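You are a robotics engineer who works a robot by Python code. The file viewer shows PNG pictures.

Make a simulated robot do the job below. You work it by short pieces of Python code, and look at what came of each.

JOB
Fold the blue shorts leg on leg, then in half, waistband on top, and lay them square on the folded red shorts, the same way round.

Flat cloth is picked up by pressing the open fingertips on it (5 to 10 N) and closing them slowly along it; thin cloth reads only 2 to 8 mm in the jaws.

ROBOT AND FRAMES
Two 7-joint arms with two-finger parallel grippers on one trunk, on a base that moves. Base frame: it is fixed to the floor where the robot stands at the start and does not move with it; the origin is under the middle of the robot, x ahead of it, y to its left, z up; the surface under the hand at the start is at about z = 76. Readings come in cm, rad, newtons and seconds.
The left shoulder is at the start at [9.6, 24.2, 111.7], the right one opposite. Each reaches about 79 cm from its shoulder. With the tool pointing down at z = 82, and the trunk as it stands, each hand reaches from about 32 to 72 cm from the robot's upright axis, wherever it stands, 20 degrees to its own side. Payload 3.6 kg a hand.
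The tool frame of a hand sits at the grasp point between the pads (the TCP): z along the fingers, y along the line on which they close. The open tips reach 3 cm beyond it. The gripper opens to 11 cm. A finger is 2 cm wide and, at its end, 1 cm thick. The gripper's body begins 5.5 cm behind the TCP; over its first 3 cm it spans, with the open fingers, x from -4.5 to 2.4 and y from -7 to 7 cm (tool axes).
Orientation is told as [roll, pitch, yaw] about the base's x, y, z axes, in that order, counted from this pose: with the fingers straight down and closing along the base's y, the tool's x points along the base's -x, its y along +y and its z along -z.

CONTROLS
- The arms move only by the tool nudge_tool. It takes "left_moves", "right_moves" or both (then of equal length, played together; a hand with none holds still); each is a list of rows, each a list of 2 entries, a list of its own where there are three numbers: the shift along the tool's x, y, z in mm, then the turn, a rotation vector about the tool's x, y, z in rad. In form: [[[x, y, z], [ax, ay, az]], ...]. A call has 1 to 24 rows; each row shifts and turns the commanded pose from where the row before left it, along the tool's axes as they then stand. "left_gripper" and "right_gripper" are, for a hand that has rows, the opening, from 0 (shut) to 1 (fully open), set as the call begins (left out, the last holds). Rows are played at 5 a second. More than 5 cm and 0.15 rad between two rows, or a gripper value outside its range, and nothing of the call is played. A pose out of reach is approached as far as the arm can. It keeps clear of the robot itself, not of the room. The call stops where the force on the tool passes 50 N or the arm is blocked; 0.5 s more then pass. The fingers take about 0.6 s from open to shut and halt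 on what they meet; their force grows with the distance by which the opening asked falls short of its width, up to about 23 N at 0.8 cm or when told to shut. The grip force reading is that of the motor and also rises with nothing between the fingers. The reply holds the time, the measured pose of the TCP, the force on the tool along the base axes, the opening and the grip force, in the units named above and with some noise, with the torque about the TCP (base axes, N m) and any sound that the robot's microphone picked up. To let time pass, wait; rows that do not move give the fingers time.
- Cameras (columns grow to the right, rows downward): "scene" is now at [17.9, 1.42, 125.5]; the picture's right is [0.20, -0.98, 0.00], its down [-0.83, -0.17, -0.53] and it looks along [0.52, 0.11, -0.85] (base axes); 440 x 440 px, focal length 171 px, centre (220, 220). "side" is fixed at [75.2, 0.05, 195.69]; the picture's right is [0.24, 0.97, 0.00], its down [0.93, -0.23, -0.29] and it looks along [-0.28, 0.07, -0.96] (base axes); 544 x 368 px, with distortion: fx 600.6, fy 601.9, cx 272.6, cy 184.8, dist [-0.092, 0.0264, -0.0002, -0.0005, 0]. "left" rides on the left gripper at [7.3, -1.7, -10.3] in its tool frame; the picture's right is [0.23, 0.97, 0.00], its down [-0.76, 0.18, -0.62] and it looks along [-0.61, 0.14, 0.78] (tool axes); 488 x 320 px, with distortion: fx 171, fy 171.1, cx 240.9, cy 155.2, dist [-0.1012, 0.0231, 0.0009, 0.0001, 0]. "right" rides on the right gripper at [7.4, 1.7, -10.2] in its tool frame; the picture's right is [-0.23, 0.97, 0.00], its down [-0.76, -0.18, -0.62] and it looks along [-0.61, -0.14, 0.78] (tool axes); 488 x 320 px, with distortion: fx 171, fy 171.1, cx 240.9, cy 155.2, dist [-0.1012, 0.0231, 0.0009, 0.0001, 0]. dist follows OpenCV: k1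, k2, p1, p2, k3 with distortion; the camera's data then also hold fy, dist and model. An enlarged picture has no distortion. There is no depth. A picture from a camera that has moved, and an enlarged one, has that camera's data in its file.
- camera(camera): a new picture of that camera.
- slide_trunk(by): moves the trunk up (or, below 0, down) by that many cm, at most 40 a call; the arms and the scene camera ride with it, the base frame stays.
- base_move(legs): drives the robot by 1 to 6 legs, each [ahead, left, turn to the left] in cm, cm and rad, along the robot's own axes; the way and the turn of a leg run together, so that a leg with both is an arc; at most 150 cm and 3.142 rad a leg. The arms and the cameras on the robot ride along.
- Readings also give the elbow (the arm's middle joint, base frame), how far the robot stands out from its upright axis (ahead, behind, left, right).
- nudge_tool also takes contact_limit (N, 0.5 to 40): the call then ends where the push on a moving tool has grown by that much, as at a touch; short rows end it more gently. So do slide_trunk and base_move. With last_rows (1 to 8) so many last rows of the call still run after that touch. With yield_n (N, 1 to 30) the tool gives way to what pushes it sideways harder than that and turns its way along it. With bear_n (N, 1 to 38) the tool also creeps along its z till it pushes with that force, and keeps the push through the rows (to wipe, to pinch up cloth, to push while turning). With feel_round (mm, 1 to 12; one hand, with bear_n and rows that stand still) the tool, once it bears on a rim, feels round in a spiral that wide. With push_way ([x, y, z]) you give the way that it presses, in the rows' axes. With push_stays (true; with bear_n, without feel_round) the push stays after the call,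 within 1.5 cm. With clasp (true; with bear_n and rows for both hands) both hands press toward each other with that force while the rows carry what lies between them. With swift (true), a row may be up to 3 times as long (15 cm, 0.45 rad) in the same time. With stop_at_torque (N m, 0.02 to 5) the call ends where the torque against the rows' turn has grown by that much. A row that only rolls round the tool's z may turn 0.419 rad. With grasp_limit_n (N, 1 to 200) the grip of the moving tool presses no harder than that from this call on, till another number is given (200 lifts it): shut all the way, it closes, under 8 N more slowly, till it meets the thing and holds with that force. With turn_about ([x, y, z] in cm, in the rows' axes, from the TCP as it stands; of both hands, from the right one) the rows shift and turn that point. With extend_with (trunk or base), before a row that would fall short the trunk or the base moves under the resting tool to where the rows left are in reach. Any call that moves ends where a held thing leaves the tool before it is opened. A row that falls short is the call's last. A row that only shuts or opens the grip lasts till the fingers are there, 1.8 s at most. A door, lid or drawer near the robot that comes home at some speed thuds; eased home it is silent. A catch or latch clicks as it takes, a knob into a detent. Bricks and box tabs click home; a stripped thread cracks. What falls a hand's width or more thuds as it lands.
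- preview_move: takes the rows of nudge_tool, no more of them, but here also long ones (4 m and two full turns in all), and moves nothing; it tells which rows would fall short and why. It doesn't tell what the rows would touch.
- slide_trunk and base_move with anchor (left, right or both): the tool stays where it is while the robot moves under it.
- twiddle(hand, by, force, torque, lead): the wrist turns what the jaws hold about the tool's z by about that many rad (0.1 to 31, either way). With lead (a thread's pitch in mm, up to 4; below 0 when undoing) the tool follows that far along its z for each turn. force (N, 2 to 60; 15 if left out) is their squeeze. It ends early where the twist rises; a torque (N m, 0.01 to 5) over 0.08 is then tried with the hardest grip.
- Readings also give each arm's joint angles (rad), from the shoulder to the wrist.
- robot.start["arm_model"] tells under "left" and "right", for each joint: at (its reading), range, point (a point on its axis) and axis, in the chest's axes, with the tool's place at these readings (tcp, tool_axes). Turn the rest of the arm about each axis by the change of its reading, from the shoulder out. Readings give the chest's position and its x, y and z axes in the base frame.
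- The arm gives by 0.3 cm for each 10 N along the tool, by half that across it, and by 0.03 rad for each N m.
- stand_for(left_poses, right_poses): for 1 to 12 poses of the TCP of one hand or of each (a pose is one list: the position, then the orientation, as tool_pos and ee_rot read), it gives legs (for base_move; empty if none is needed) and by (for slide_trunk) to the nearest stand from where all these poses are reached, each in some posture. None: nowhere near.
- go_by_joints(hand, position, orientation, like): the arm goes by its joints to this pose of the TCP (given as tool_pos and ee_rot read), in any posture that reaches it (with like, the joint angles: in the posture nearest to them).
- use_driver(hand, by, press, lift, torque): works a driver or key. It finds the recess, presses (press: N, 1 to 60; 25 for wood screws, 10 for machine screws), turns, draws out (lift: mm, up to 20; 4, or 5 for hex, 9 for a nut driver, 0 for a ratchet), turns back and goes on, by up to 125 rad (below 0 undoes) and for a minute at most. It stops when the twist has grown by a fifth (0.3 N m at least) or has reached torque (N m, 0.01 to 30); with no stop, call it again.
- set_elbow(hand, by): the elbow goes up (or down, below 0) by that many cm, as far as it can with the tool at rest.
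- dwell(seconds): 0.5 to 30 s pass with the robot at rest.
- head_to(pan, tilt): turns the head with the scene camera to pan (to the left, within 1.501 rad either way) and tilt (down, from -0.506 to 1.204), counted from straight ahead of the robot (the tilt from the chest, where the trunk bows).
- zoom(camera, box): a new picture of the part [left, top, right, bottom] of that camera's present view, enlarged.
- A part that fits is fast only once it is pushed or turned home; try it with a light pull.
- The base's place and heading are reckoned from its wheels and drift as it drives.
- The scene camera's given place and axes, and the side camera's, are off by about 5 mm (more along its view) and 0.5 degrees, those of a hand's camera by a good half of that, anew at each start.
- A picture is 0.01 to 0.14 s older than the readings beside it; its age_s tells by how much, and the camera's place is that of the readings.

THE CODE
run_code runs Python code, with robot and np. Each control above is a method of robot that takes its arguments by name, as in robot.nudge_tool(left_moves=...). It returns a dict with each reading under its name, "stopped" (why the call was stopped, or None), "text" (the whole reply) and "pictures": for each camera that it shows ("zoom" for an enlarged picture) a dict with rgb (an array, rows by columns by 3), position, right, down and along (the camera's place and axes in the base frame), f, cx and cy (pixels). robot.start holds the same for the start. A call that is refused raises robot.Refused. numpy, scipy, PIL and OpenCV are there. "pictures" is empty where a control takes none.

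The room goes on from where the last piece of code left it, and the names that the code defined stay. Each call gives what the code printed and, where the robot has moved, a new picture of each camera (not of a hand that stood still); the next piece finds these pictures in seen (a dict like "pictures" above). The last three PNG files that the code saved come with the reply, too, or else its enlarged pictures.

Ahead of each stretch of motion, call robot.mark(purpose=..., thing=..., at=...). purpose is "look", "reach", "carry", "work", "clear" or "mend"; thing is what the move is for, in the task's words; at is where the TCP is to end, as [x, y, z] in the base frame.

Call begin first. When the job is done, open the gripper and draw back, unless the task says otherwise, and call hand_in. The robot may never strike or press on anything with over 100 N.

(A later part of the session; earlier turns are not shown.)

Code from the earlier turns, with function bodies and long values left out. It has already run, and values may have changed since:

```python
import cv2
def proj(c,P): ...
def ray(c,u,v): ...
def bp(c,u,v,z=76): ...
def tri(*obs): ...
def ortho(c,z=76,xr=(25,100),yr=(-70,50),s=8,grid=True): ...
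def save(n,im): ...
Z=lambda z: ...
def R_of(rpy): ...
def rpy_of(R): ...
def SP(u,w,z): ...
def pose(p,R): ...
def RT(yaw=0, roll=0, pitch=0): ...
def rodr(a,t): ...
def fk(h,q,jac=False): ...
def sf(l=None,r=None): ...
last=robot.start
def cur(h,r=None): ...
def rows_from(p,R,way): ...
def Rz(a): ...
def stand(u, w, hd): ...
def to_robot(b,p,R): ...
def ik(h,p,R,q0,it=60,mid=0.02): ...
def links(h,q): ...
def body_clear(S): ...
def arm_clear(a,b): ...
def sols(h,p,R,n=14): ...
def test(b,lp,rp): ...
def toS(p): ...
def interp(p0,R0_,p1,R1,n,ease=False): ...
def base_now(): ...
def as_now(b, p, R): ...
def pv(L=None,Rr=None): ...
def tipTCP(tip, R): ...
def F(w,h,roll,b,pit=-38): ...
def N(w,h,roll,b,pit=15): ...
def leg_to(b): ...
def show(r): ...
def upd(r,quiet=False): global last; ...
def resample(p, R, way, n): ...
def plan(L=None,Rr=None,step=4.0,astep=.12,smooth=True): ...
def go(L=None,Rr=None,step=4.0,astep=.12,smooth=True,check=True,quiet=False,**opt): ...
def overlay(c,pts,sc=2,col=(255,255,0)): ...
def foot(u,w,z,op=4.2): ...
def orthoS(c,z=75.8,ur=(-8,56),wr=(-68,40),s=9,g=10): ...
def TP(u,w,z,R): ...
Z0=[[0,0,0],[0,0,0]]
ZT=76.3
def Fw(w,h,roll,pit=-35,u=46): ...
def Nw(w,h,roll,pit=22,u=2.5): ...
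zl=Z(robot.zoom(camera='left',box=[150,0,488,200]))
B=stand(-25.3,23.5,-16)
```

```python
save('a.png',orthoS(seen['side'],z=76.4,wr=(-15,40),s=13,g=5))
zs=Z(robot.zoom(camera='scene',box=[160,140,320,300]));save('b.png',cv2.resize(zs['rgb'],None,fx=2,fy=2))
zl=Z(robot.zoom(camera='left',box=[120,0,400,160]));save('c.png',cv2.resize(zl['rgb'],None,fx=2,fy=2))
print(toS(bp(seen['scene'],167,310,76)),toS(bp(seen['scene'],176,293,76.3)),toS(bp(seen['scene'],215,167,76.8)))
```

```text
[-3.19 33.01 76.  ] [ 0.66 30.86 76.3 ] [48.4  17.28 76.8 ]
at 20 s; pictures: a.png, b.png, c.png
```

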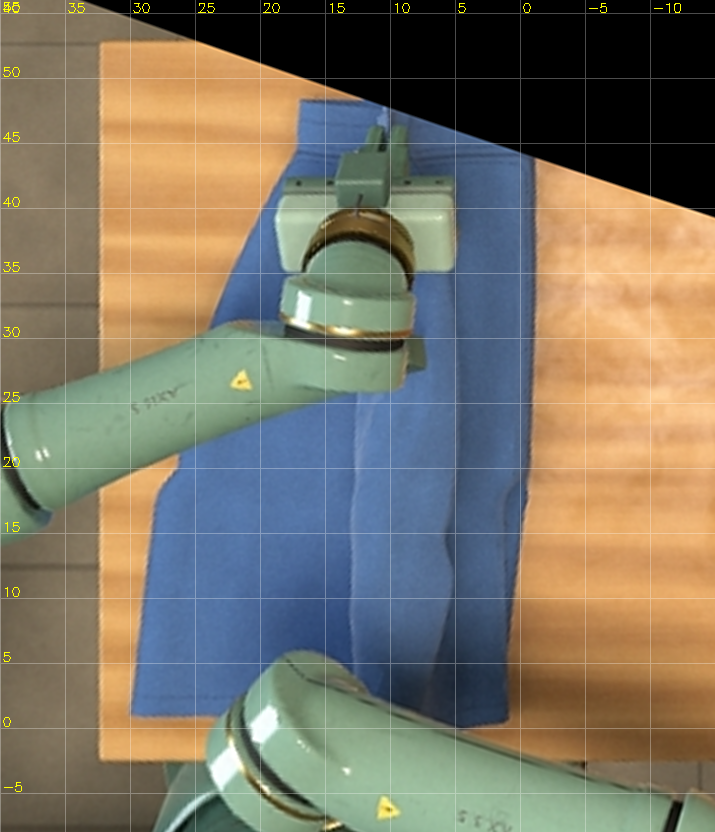

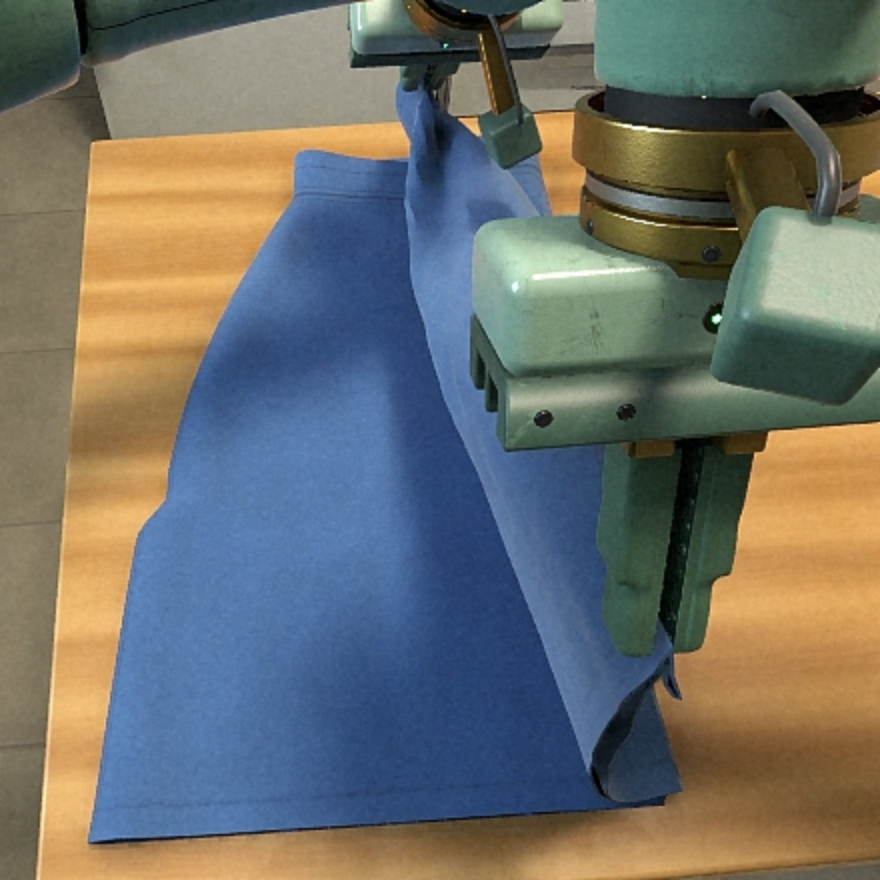

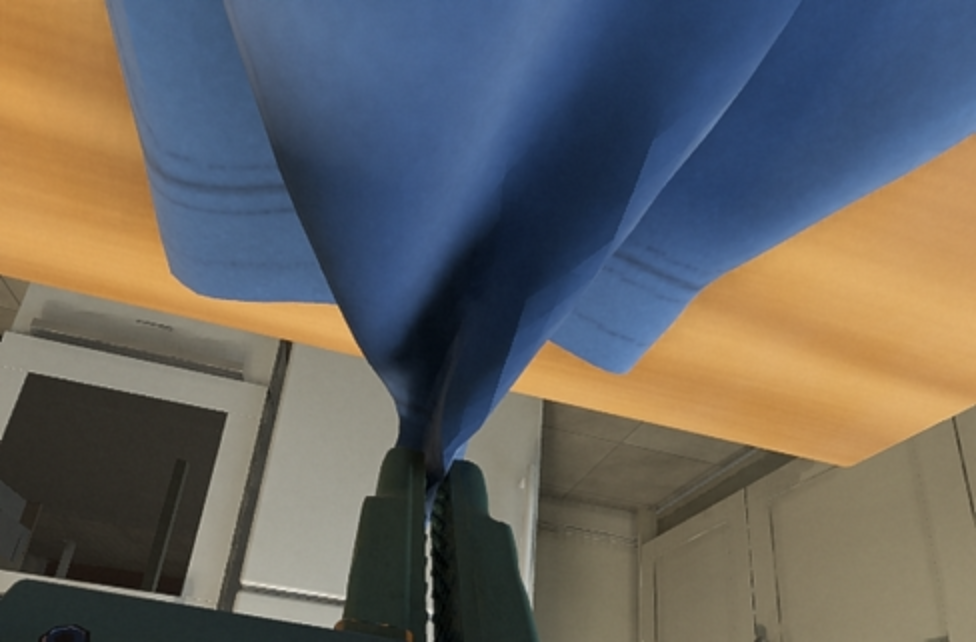

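```python
def predict(Lw,Rw,n=4):
    # follow the path from the present joints with my own model and report the clearances
    b=base_now();out=[];q={h:np.array(last[h+'_joint angles']) for h in ('left','right')};prev={h:cur(h) for h in q}
    for i in range(len(Lw)):
        seg={'left':interp(*prev['left'],*Lw[i],n),'right':interp(*prev['right'],*Rw[i],n)}
        for j in range(n):
            e={}
            for h in q: q[h],e[h]=ik(h,*to_robot(b,*seg[h][j]),q[h])
        prev={'left':Lw[i],'right':Rw[i]};a=links('left',q['left']);c=links('right',q['right'])
        print(i,'err',round(e['left'],2),round(e['right'],2),'arm-arm',round(arm_clear(a,c),1),'body',round(body_clear(a[1]),1),round(body_clear(c[1]),1),q['left'],q['right'])
Lw=[Fw(10,8.3,-10,u=45.7),Fw(11.3,5.5,-20,u=46),Fw(12,3.2,-30,u=46.1)]
Rw=[Nw(16,17.5,-6,28,u=2.8),Nw(22,10.5,-14,28,u=3),Nw(24.6,3.8,-20,28,u=3)]
predict(Lw,Rw)
print(robot.preview_move(**plan(Lw,Rw,step=2.2))['text'])
```

```text
0 err 0.0 0.0 arm-arm 8.5 body 19.2 2.0 [ 1.61  0.22 -1.58  1.15  1.24 -1.34  1.82] [ 2.03  0.04 -1.75  1.8  -1.49  1.86 -2.34]
1 err 0.0 0.0 arm-arm 4.3 body 20.5 1.0 [ 1.52  0.34 -1.56  1.25  1.1  -1.12  1.84] [ 1.92 -0.27 -1.88  1.53 -1.54  1.86 -2.29]
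2 err 0.0 0.02 arm-arm 2.8 body 21.2 3.3 [ 1.43  0.42 -1.53  1.28  0.96 -0.88  1.85] [ 1.43 -0.37 -1.69  1.28 -2.38  2.42 -2.53]
every row is in reach
at 20 s; pictures: scene, side
```

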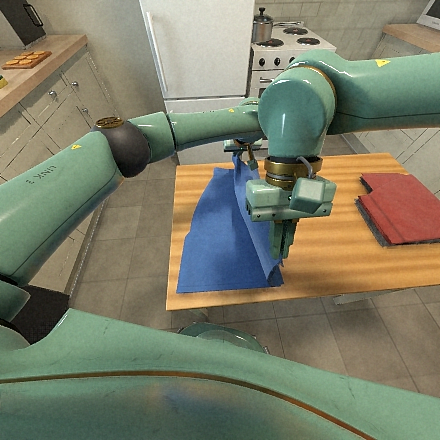

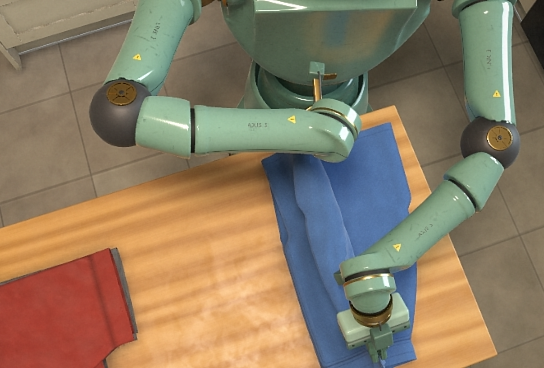

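```python
Lw=[Fw(10,8.3,-10,u=45.7),Fw(11.3,5.5,-20,u=46),Fw(12,3.2,-30,u=46.1)]
Rw=[Nw(16,17.5,-2,28,u=2.8),Nw(22,10.5,-5,28,u=3),Nw(24.6,3.8,-8,28,u=3)]
predict(Lw,Rw)
robot.mark(purpose='work',thing='blue shorts',at=[float(a) for a in Lw[-1][0]])
r=go(Lw,Rw,step=2.2,astep=.07)
save('a.png',orthoS(robot.camera(camera='side')['pictures']['side'],z=76.6,wr=(-15,40),s=13,g=5))
zs=Z(robot.zoom(camera='scene',box=[150,140,320,310]));save('b.png',cv2.resize(zs['rgb'],None,fx=2,fy=2))
```

```text
0 err 0.0 0.0 arm-arm 9.0 body 19.2 2.3 [ 1.61  0.22 -1.58  1.15  1.24 -1.34  1.82] [ 2.    0.08 -1.73  1.83 -1.48  1.82 -2.34]
1 err 0.0 0.0 arm-arm 5.9 body 20.5 1.1 [ 1.52  0.34 -1.56  1.25  1.1  -1.12  1.84] [ 1.88 -0.16 -1.83  1.63 -1.55  1.74 -2.27]
2 err 0.0 0.0 arm-arm 4.7 body 21.2 2.5 [ 1.43  0.42 -1.53  1.28  0.96 -0.88  1.85] [ 1.75 -0.31 -1.95  1.44 -1.6   1.7  -2.28]
t 23.3 stopped None base [7.05, 27.74, -0.207] chest [14.8, 26.31, 112.08]
left tcp [77.74 23.26 81.75] tip(u,w,z) [46.03 12.04 79.61] F [-0.6, 1.5, 0.2] w 0.46 14.5 q [1.417, 0.422, -1.506, 1.293, 0.96, -0.904, 1.845]
right tcp [37.12 31.81 82.75] tip(u,w,z) [ 3.08 24.62 80.13] F [0.4, -0.1, 0.3] w 0.46 23.1 q [1.751, -0.3, -1.944, 1.454, -1.595, 1.698, -2.274]
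at 23 s; pictures: scene, right, left, side, a.png, b.png
```

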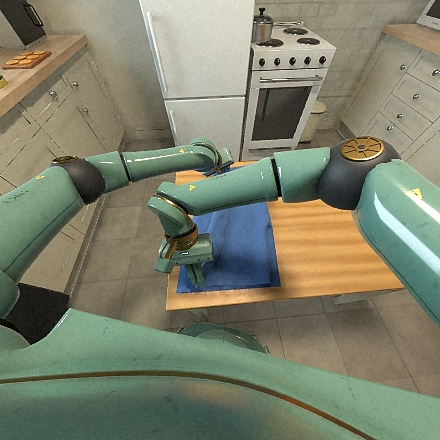

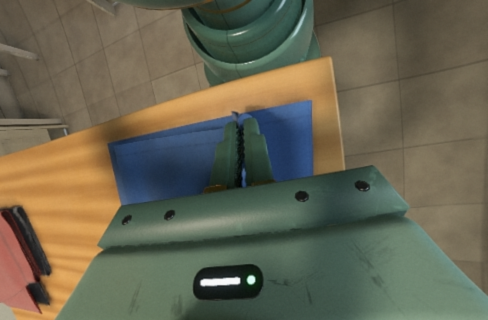

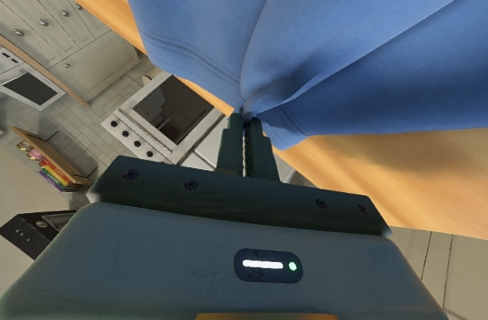

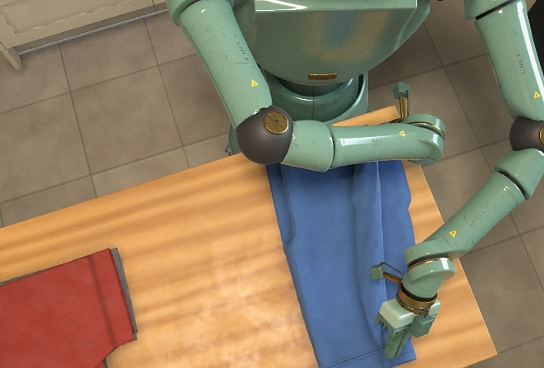

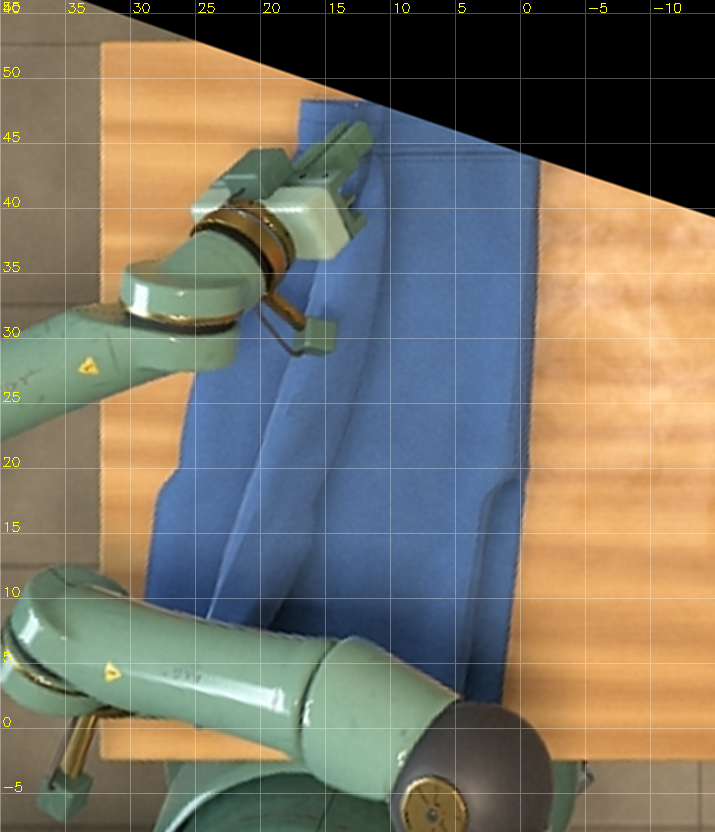

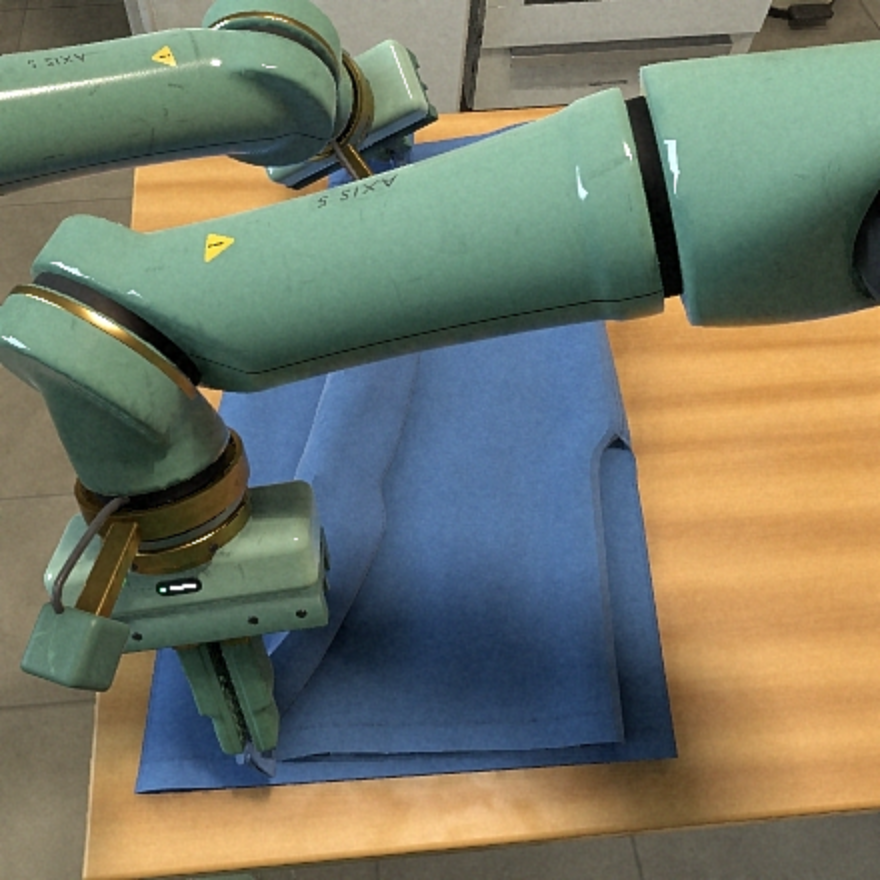

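```python
Lw1=[Fw(7,7.3,-28,u=46),Fw(2,11.5,-25,u=45.9)]
Rw1=[Nw(14,13.5,-4,28,u=2.9),Nw(3.5,22.5,0,28,u=2.9)]
Lw2=[Fw(6.5,6.5,-28,u=46),Fw(10.2,2.8,-32,u=46.1)]
Rw2=[Nw(13,13,-4,28,u=2.8),Nw(22.6,3.2,-8,28,u=2.8)]
predict(Lw1+Lw2,Rw1+Rw2)
print(robot.preview_move(**plan(Lw1+Lw2,Rw1+Rw2,step=3.5))['text'])
zl=Z(robot.zoom(camera='left',box=[110,0,400,170]));save('c.png',cv2.resize(zl['rgb'],None,fx=2,fy=2))
zr=Z(robot.zoom(camera='right',box=[90,70,350,220]));save('b.png',cv2.resize(zr['rgb'],None,fx=2,fy=2))
zs=Z(robot.zoom(camera='side',box=[260,200,440,368]));save('a.png',cv2.resize(zs['rgb'],None,fx=2,fy=2))
```

```text
0 err 0.0 0.0 arm-arm 9.9 body 19.5 2.8 [ 1.5   0.28 -1.5   1.19  1.06 -1.02  1.85] [ 1.96  0.1  -1.82  1.85 -1.53  1.76 -2.34]
1 err 0.0 0.0 arm-arm 14.7 body 17.2 7.1 [ 1.59  0.1  -1.48  1.    1.17 -1.13  1.81] [ 2.18  0.48 -1.8   1.99 -1.46  1.96 -2.65]
2 err 0.0 0.0 arm-arm 10.2 body 19.1 3.0 [ 1.49  0.26 -1.5   1.16  1.04 -1.    1.85] [ 1.96  0.13 -1.84  1.87 -1.54  1.75 -2.34]
3 err 0.0 0.0 arm-arm 5.2 body 20.4 2.5 [ 1.4   0.38 -1.51  1.23  0.93 -0.85  1.85] [ 1.75 -0.25 -1.96  1.51 -1.61  1.68 -2.27]
every row is in reach
at 23 s; pictures: scene, side, c.png, b.png, a.png
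```

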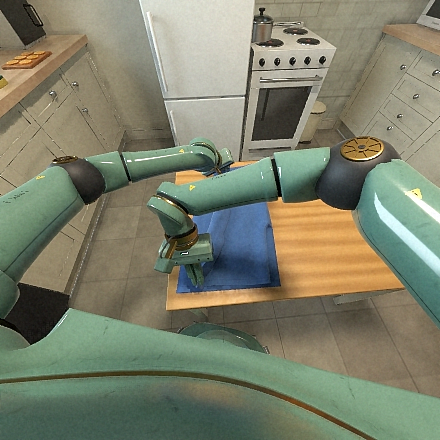

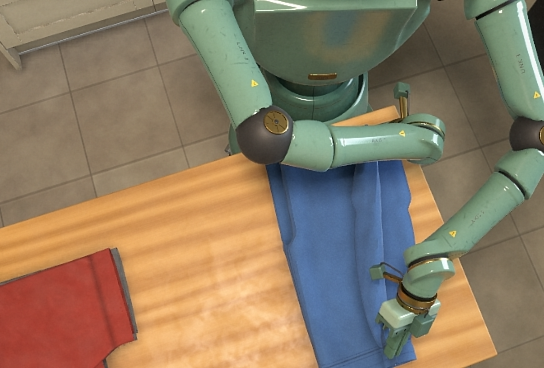

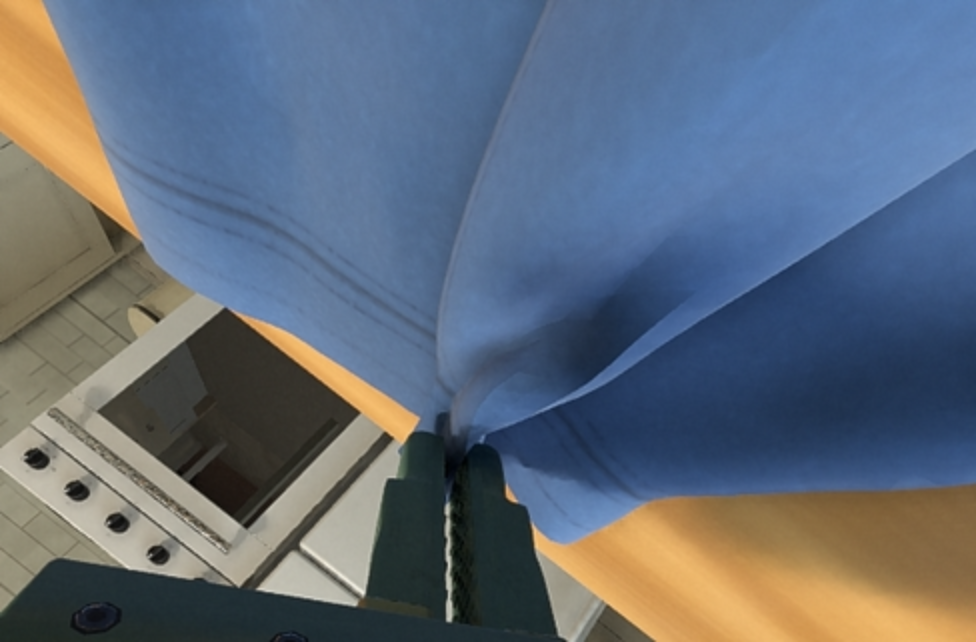

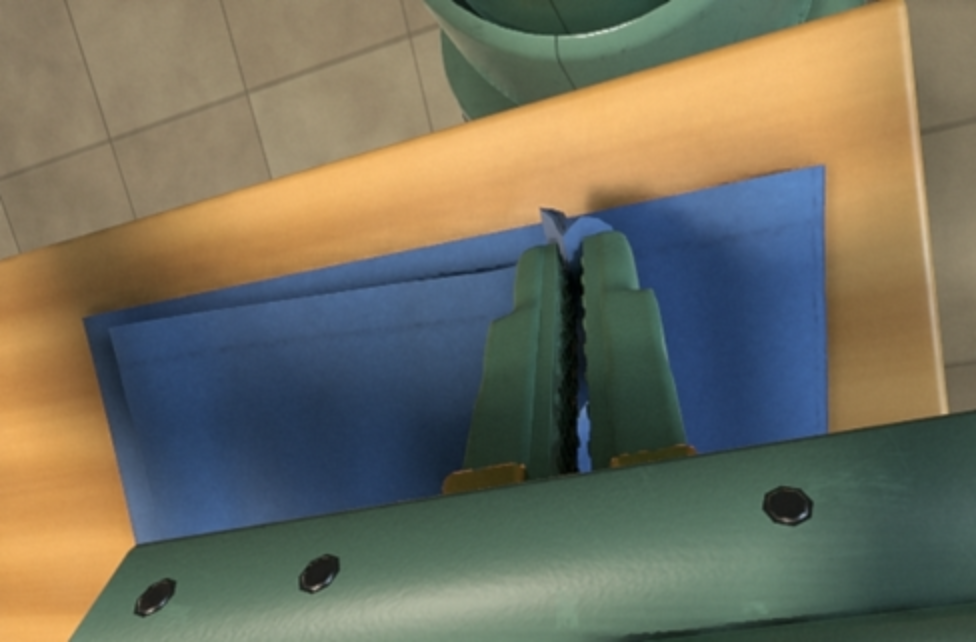

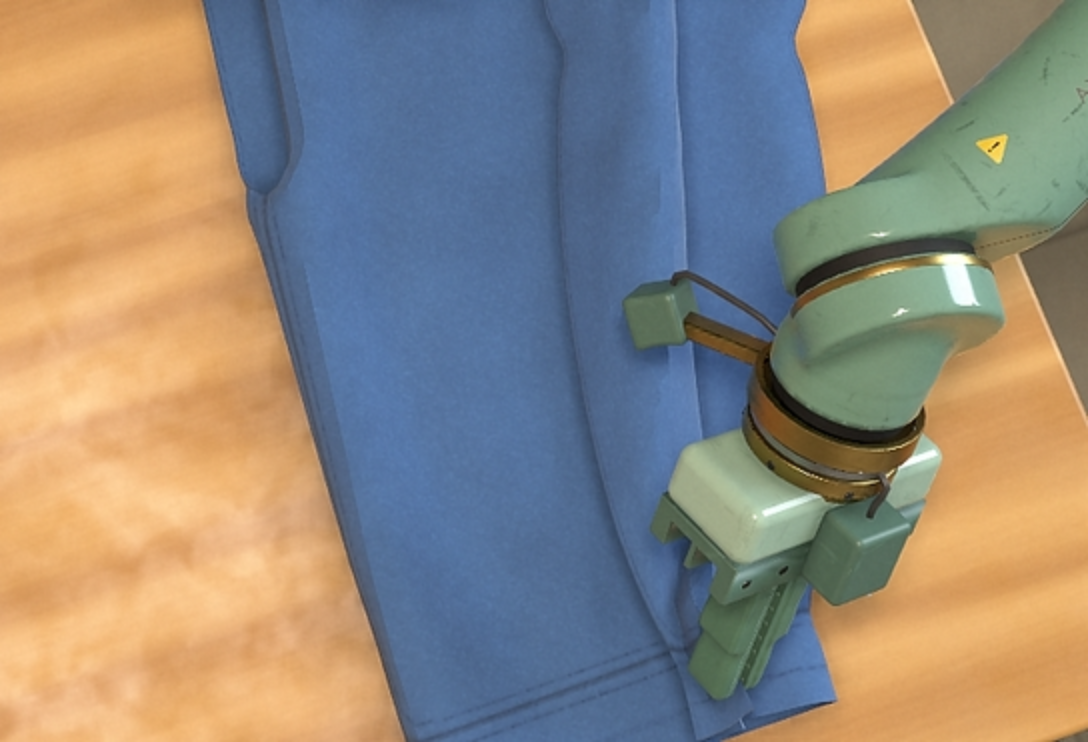

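```python
Lw=[Fw(8.3,6.3,-28,u=46),Fw(3.8,10.4,-25,u=45.9),Fw(7.3,6.7,-28,u=46),Fw(11.2,2.9,-32,u=46.1)]
Rw=[Nw(14,13.5,-4,28,u=2.7),Nw(3.5,22.5,0,28,u=2.7),Nw(12.8,13,-4,28,u=2.4),Nw(22.4,3.4,-8,28,u=2.3)]
robot.mark(purpose='mend',thing='blue shorts',at=[float(a) for a in Rw[-1][0]])
r=go(Lw,Rw,step=2.6,astep=.07)
save('a.png',orthoS(robot.camera(camera='side')['pictures']['side'],z=76.6,wr=(-15,40),s=13,g=5))
zs=Z(robot.zoom(camera='scene',box=[150,140,320,310]));save('b.png',cv2.resize(zs['rgb'],None,fx=2,fy=2))
zr=Z(robot.zoom(camera='right',box=[90,70,350,220]));save('c.png',cv2.resize(zr['rgb'],None,fx=2,fy=2))
```

```text
t 28.2 stopped None base [7.05, 27.74, -0.207] chest [14.8, 26.3, 112.1]
left tcp [77.88 22.49 81.26] tip(u,w,z) [46.13 11.2  79.18] F [-1.4, 1.3, 0.4] w 0.48 14.0 q [1.4, 0.405, -1.503, 1.269, 0.915, -0.853, 1.866]
right tcp [36.51 29.55 82.33] tip(u,w,z) [ 2.31 22.42 79.7 ] F [1.7, -0.4, -0.1] w 0.46 23.4 q [1.745, -0.225, -1.946, 1.56, -1.63, 1.669, -2.225]
at 29 s; pictures: scene, right, left, side, a.png, b.png, c.png
```

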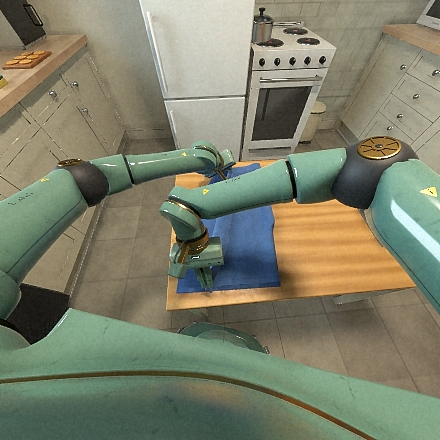

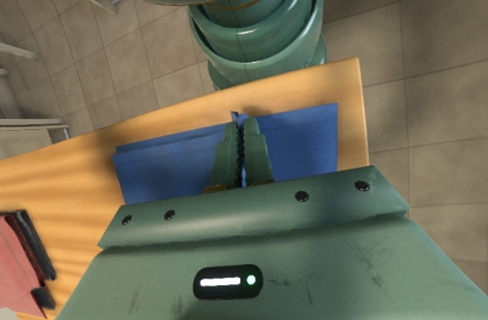

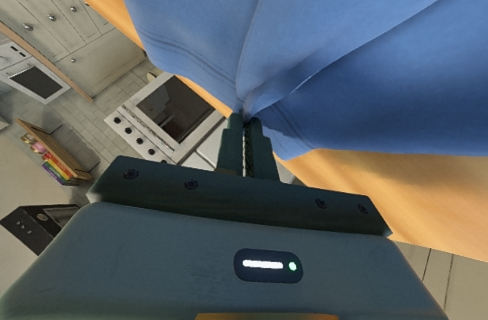

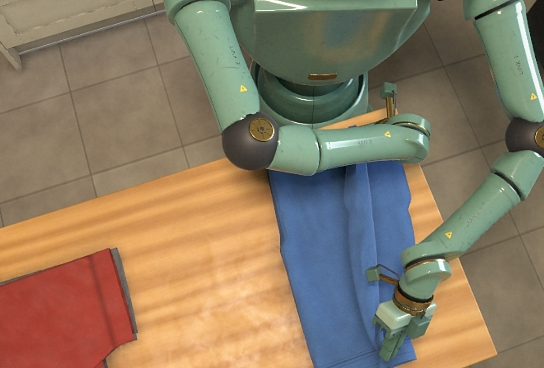

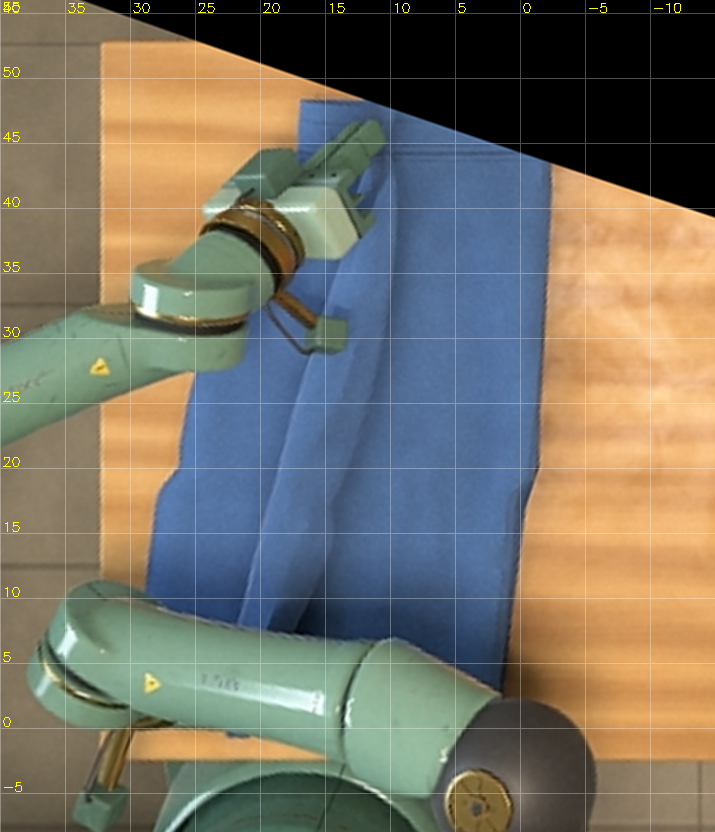

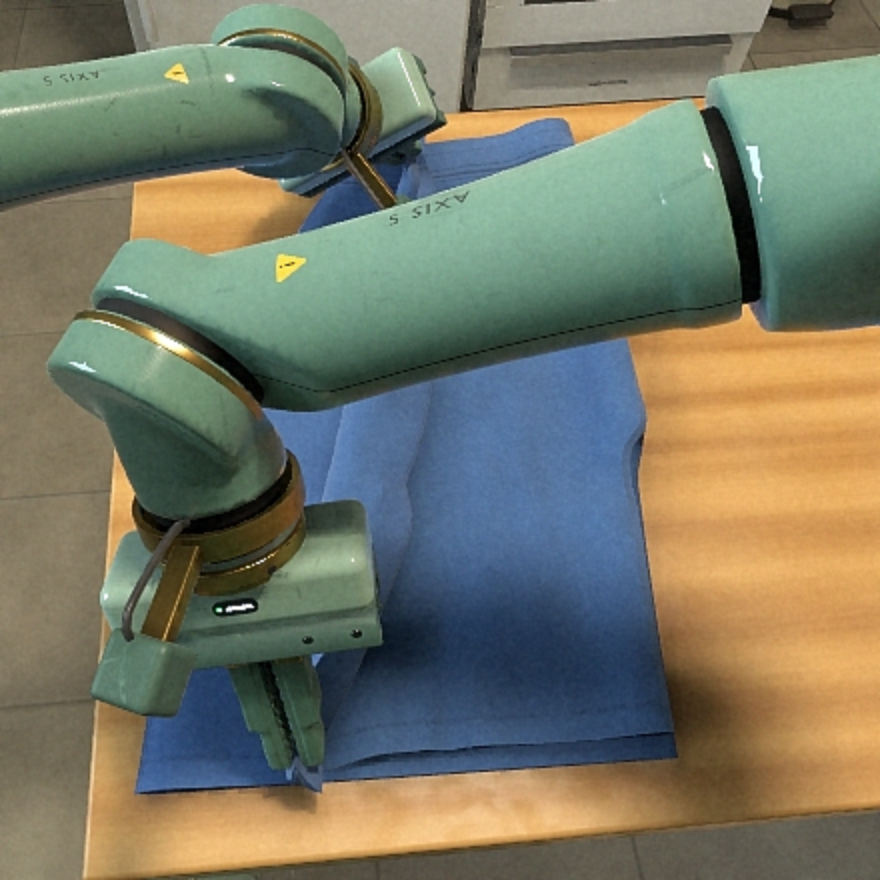

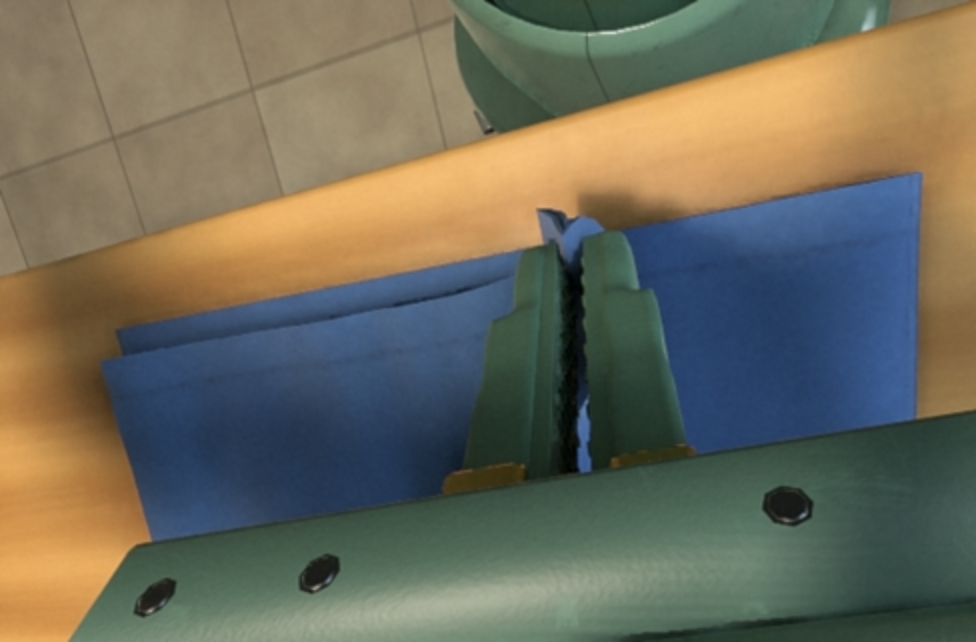

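```python
La=[Fw(12.3,2.1,-25,u=46.1)];Ra=[Nw(24,2.0,-6,28,u=2.4)]
Lb=[Fw(15,2.2,-12,u=46),Fw(19,2.3,-5,u=45.8),Fw(21,7,-5,u=45)]
Rb=[Nw(27,1.9,2,28,u=2.6),Nw(31,2.1,10,28,u=2.9),Nw(31.5,7,14,28,u=4)]
predict(La+Lb,Ra+Rb)
print(robot.preview_move(**plan(La+Lb,Ra+Rb,step=2))['text'])
```

```text
0 err 0.01 0.0 arm-arm 5.3 body 20.7 2.5 [ 1.43  0.39 -1.54  1.24  0.98 -0.96  1.83] [ 1.7  -0.26 -1.95  1.49 -1.63  1.65 -2.26]
1 err 0.0 0.01 arm-arm 4.8 body 20.7 2.7 [ 1.49  0.36 -1.59  1.24  1.09 -1.19  1.81] [ 1.65 -0.26 -1.9   1.47 -1.63  1.56 -2.28]
2 err 0.01 0.01 arm-arm 5.0 body 21.7 3.2 [ 1.51  0.43 -1.63  1.31  1.13 -1.3   1.81] [ 1.59 -0.28 -1.85  1.41 -1.63  1.49 -2.32]
3 err 0.0 0.02 arm-arm 4.8 body 23.0 2.5 [ 1.59  0.53 -1.6   1.48  1.22 -1.42  1.84] [ 1.65 -0.25 -1.76  1.45 -1.59  1.52 -2.34]
every row is in reach
at 29 s; pictures: scene, side
```

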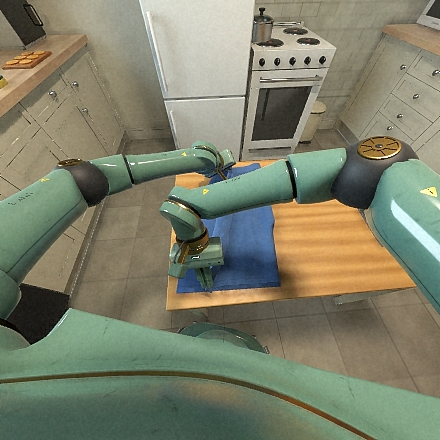

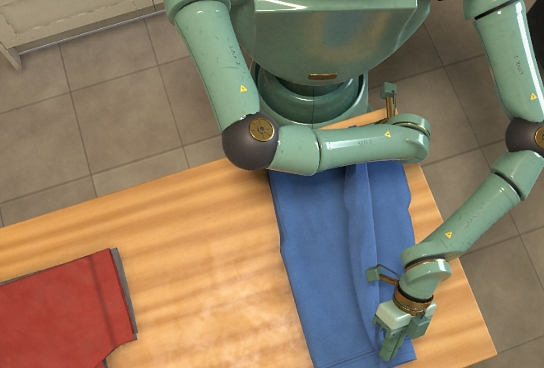

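```python
robot.mark(purpose='work',thing='blue shorts',at=[float(a) for a in Ra[-1][0]])
go(La,Ra,step=1.5,astep=.07,quiet=True)
robot.mark(purpose='clear',thing='blue shorts',at=[float(a) for a in Rb[1][0]])
kw=plan(Lb[:2],Rb[:2],step=1.3,astep=.07)
kw={k:[Z0,Z0]+v for k,v in kw.items()}
r=upd(robot.nudge_tool(**kw,left_gripper=3/11,right_gripper=3/11))
save('a.png',orthoS(robot.camera(camera='side')['pictures']['side'],z=76.6,wr=(-15,40),s=13,g=5))
zs=Z(robot.zoom(camera='scene',box=[150,140,320,310]));save('b.png',cv2.resize(zs['rgb'],None,fx=2,fy=2))
```

```text
t 31.9 stopped None base [7.05, 27.74, -0.207] chest [14.81, 26.32, 112.07]
left tcp [77.05 29.17 81.01] tip(u,w,z) [45.8  19.01 78.55] F [0.4, 1.7, -0.1] w 2.98 0.1 q [1.51, 0.421, -1.621, 1.316, 1.131, -1.316, 1.81]
right tcp [36.5  37.37 81.03] tip(u,w,z) [ 2.9  31.04 78.42] F [0.1, 0.0, -0.1] w 2.96 0.0 q [1.588, -0.276, -1.854, 1.426, -1.625, 1.482, -2.304]
at 32 s; pictures: scene, right, left, side, a.png, b.png
```

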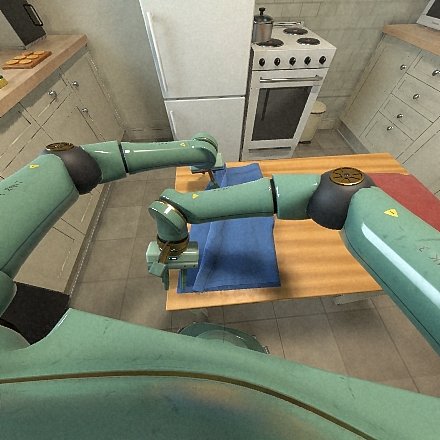

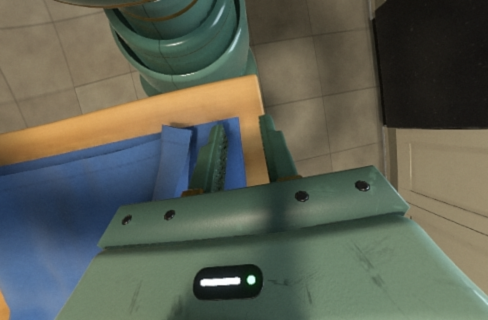

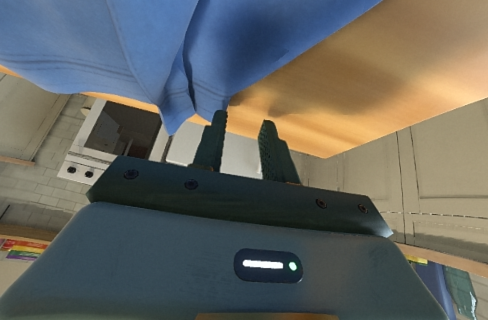

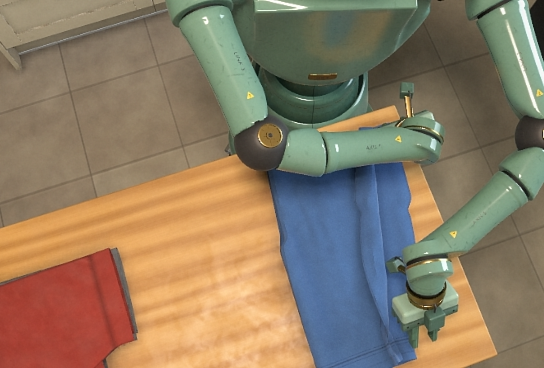

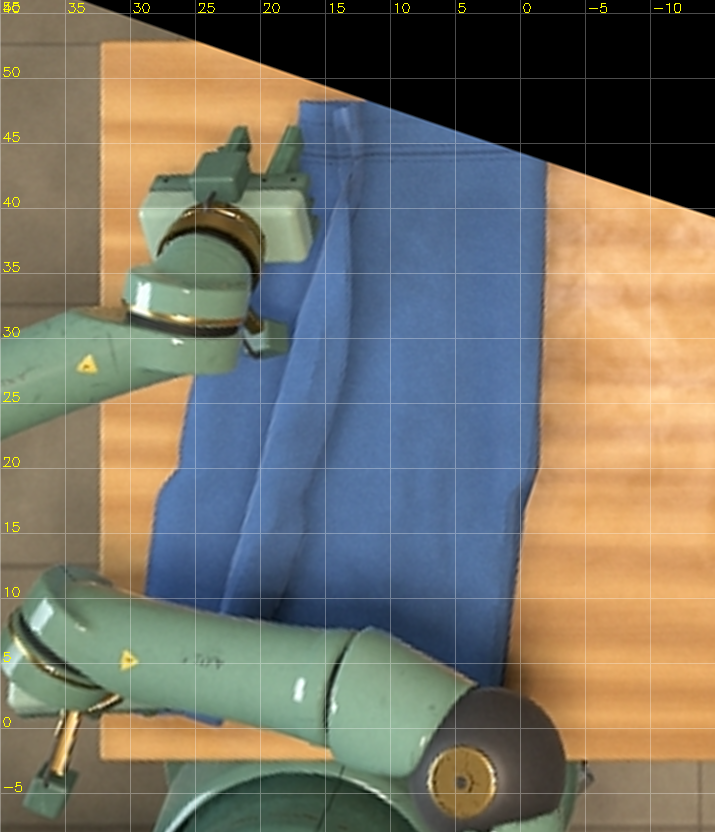

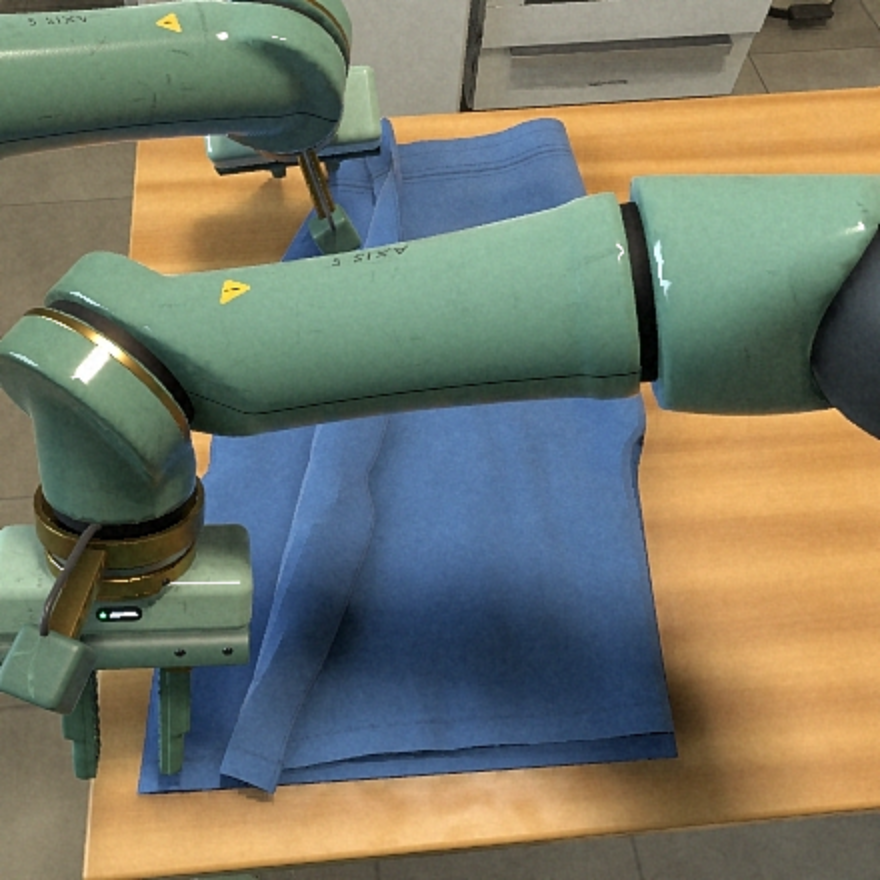

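```python
zl=Z(robot.zoom(camera='left',box=[80,0,300,146]));save('c.png',cv2.resize(zl['rgb'],None,fx=2,fy=2))
zr=Z(robot.zoom(camera='right',box=[110,90,280,200]));save('b.png',cv2.resize(zr['rgb'],None,fx=2,fy=2))
zs=Z(robot.zoom(camera='side',box=[300,150,460,368]));save('a.png',cv2.resize(zs['rgb'],None,fx=2,fy=2))
zq=Z(robot.zoom(camera='scene',box=[150,140,320,310]))
```

```text
at 32 s; pictures: c.png, b.png, a.png
```

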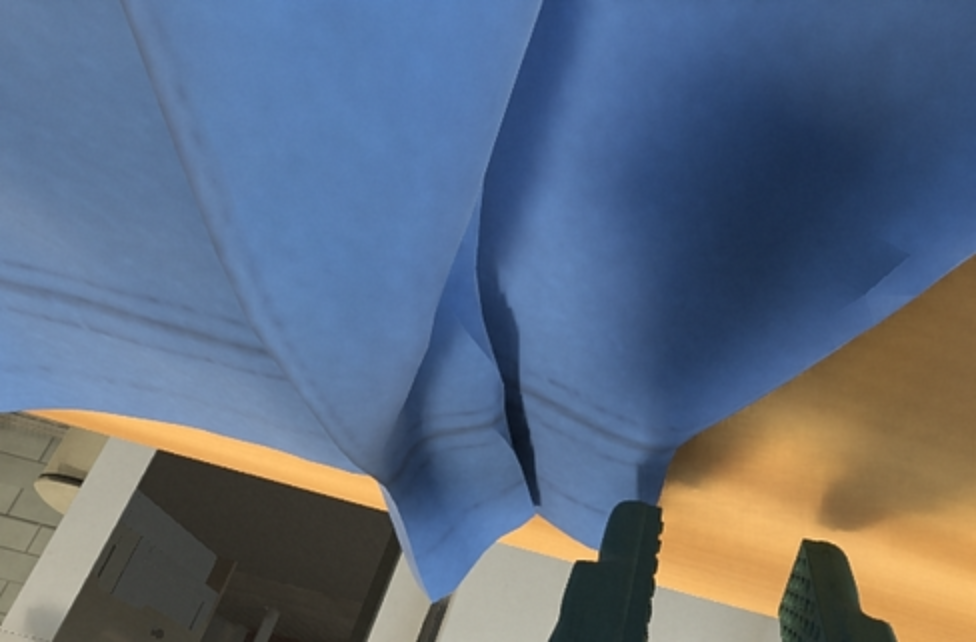

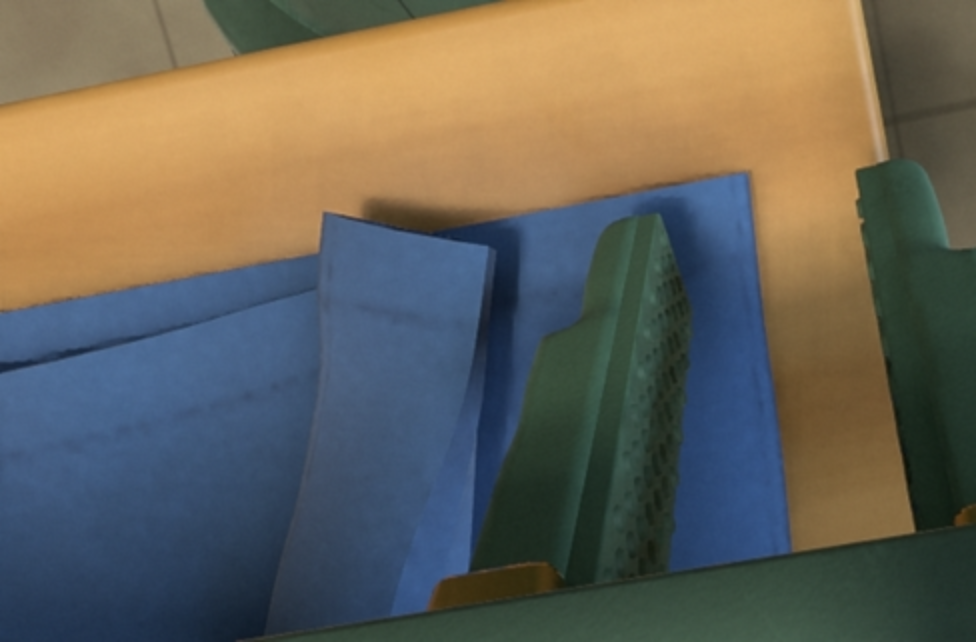

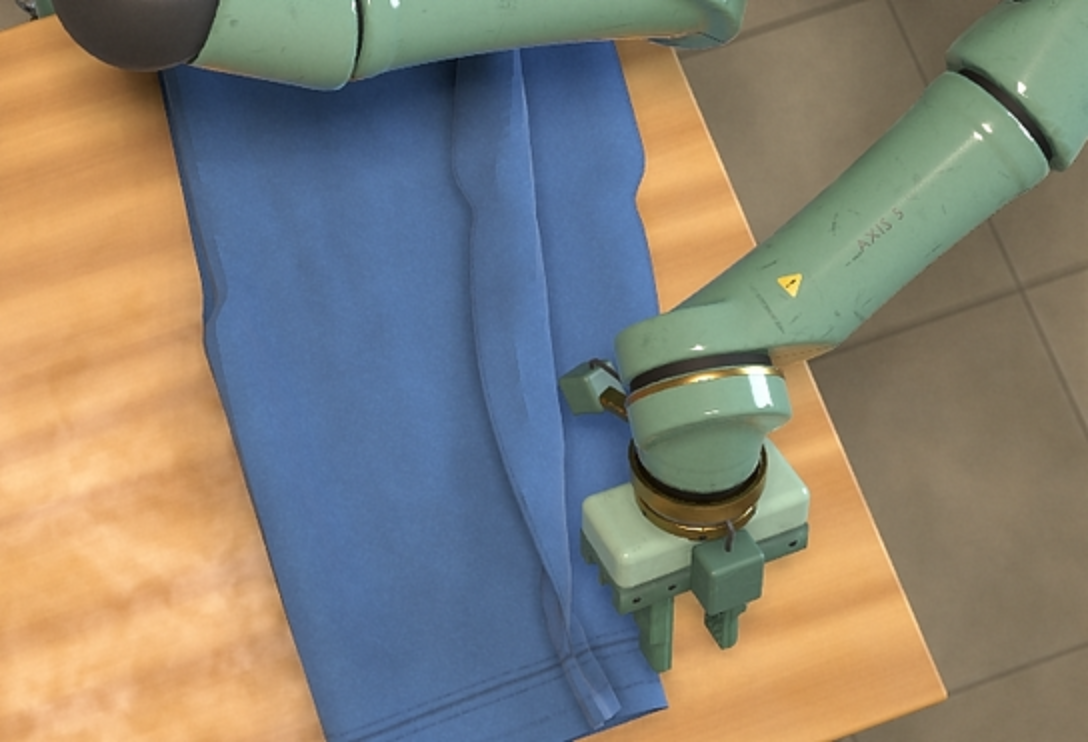

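```python
def T3(*o):
    P,e=tri(*o);return toS(P).round(2),e
print('flap notch in',T3((zs,472/2,205/2),(zq,367/2,478/2)))
print('flap notch out',T3((zs,456/2,175/2),(zq,374/2,510/2)))
print('lower notch',T3((zs,636/2,202/2),(zq,210/2,474/2)))
print('crotch',T3((zs,204/2,318/2),(zq,642/2,433/2)))
print('hem flap corner',T3((zr,324/2,212/2),(zq,273/2,794/2)))
print('hem lower corner',T3((zr,750/2,172/2),(zq,137/2,793/2)))
print('waist flap tip',T3((zl,432/2,598/2),(zs,603/2,728/2)))
for u_,v_ in [(455,80),(456,175),(472,205),(474,330),(495,440),(540,560)]:
    print(toS(bp(zs,u_/2,v_/2,78)).round(1))
```

```text
flap notch in (array([17.43, 17.07, 76.97]), [array([ 3.3, -0. ]), array([3., 1.])])
flap notch out (array([15.32, 16.84, 76.77]), [array([3.1, 0. ]), array([2.9, 1. ])])
lower notch (array([19.91, 27.2 , 74.54]), [array([ 2.1, -0.4]), array([1.9, 0.4])])
crotch (array([19.05, -0.59, 77.18]), [array([3.6, 0.9]), array([3.4, 1.4])])
hem flap corner (array([ 0.48, 23.6 , 75.74]), [array([  3.5, -11.4]), array([ 2. , -4.1])])
hem lower corner (array([ 1.43, 31.61, 72.05]), [array([ 2., -2.]), array([ 1. , -0.7])])
waist flap tip (array([47.94, 12.61, 79.99]), [array([-5.3, -3.2]), array([2.6, 0.1])])
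[ 9.8 18.3 78. ]
[15.5 16.2 78. ]
[17.5 16.5 78. ]
[24.7 13.9 78. ]
[31.1 12.7 78. ]
[38.3 12.7 78. ]
at 32 s; pictures: none, as the robot has not moved
```

```python
RS=RT(-100,0,0)
Lw=[TP(43,19,83,RT(-15,-3,-28)),TP(27,13,84,RT(-75,0,-5)),TP(18.5,11,81,RS),TP(18.5,11,77.8,RS)]
Rw=[Nw(28,7.5,10,28,u=4),TP(10,2,89,RT(0,5,15)),TP(17,-14,90,RT(5,0,0)),TP(20,-17,90,RT(10,0,-8))]
L2=[TP(20,18,77.7,RS),TP(21.5,25,77.8,RS),TP(22.3,29.5,78.1,RS),TP(24,31,84,RS)]
predict(Lw+L2,Rw+[Rw[-1]]*4)
print(robot.preview_move(**plan(Lw,Rw,step=4))['text'],len(plan(Lw,Rw,step=4)['left_moves']))
```

```text
0 err 0.0 0.0 arm-arm 5.0 body 22.4 2.2 [ 1.62  0.45 -1.62  1.41  1.41 -1.49  1.55] [ 1.71 -0.18 -1.78  1.53 -1.58  1.56 -2.32]
1 err 0.0 0.01 arm-arm 4.5 body 19.3 11.7 [ 1.7   0.31 -1.64  1.56  1.95 -1.78  0.8 ] [ 2.01  0.52 -1.89  1.92 -1.67  1.65 -2.64]
2 err 0.0 0.5 arm-arm 11.5 body 15.8 23.0 [ 1.61  0.24 -1.64  1.69  1.94 -1.79  0.56] [ 2.37  0.67 -2.37  1.82 -1.57  1.29 -2.97]
3 err 0.01 1.34 arm-arm 14.4 body 15.6 24.1 [ 1.54  0.24 -1.65  1.66  1.86 -1.75  0.53] [ 2.38  0.73 -2.4   1.82 -1.67  1.14 -2.97]
4 err 0.0 1.34 arm-arm 21.4 body 16.4 24.1 [ 1.53  0.46 -1.65  1.84  1.83 -1.74  0.48] [ 2.38  0.73 -2.4   1.82 -1.67  1.14 -2.97]
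5 err 0.0 1.34 arm-arm 28.6 body 17.6 24.1 [ 1.51  0.68 -1.64  1.96  1.81 -1.72  0.37] [ 2.38  0.73 -2.4   1.82 -1.67  1.14 -2.97]
6 err 0.02 1.34 arm-arm 33.1 body 18.6 24.1 [ 1.51  0.83 -1.62  2.02  1.81 -1.71  0.28] [ 2.38  0.73 -2.4   1.82 -1.67  1.14 -2.97]
7 err 0.0 1.34 arm-arm 35.2 body 19.0 24.1 [ 1.64  0.89 -1.59  2.04  2.   -1.81  0.26] [ 2.38  0.73 -2.4   1.82 -1.67  1.14 -2.97]
right hand would fall short: row 17, 18 (row 17: joint 7 at its end (1 is at the shoulder); short by 1.1 cm and 0.035 rad; another posture of the arm reaches the last pose; with extend_with the robot looks for a place from which the rows are in reach) 18
at 32 s; pictures: scene, side
```

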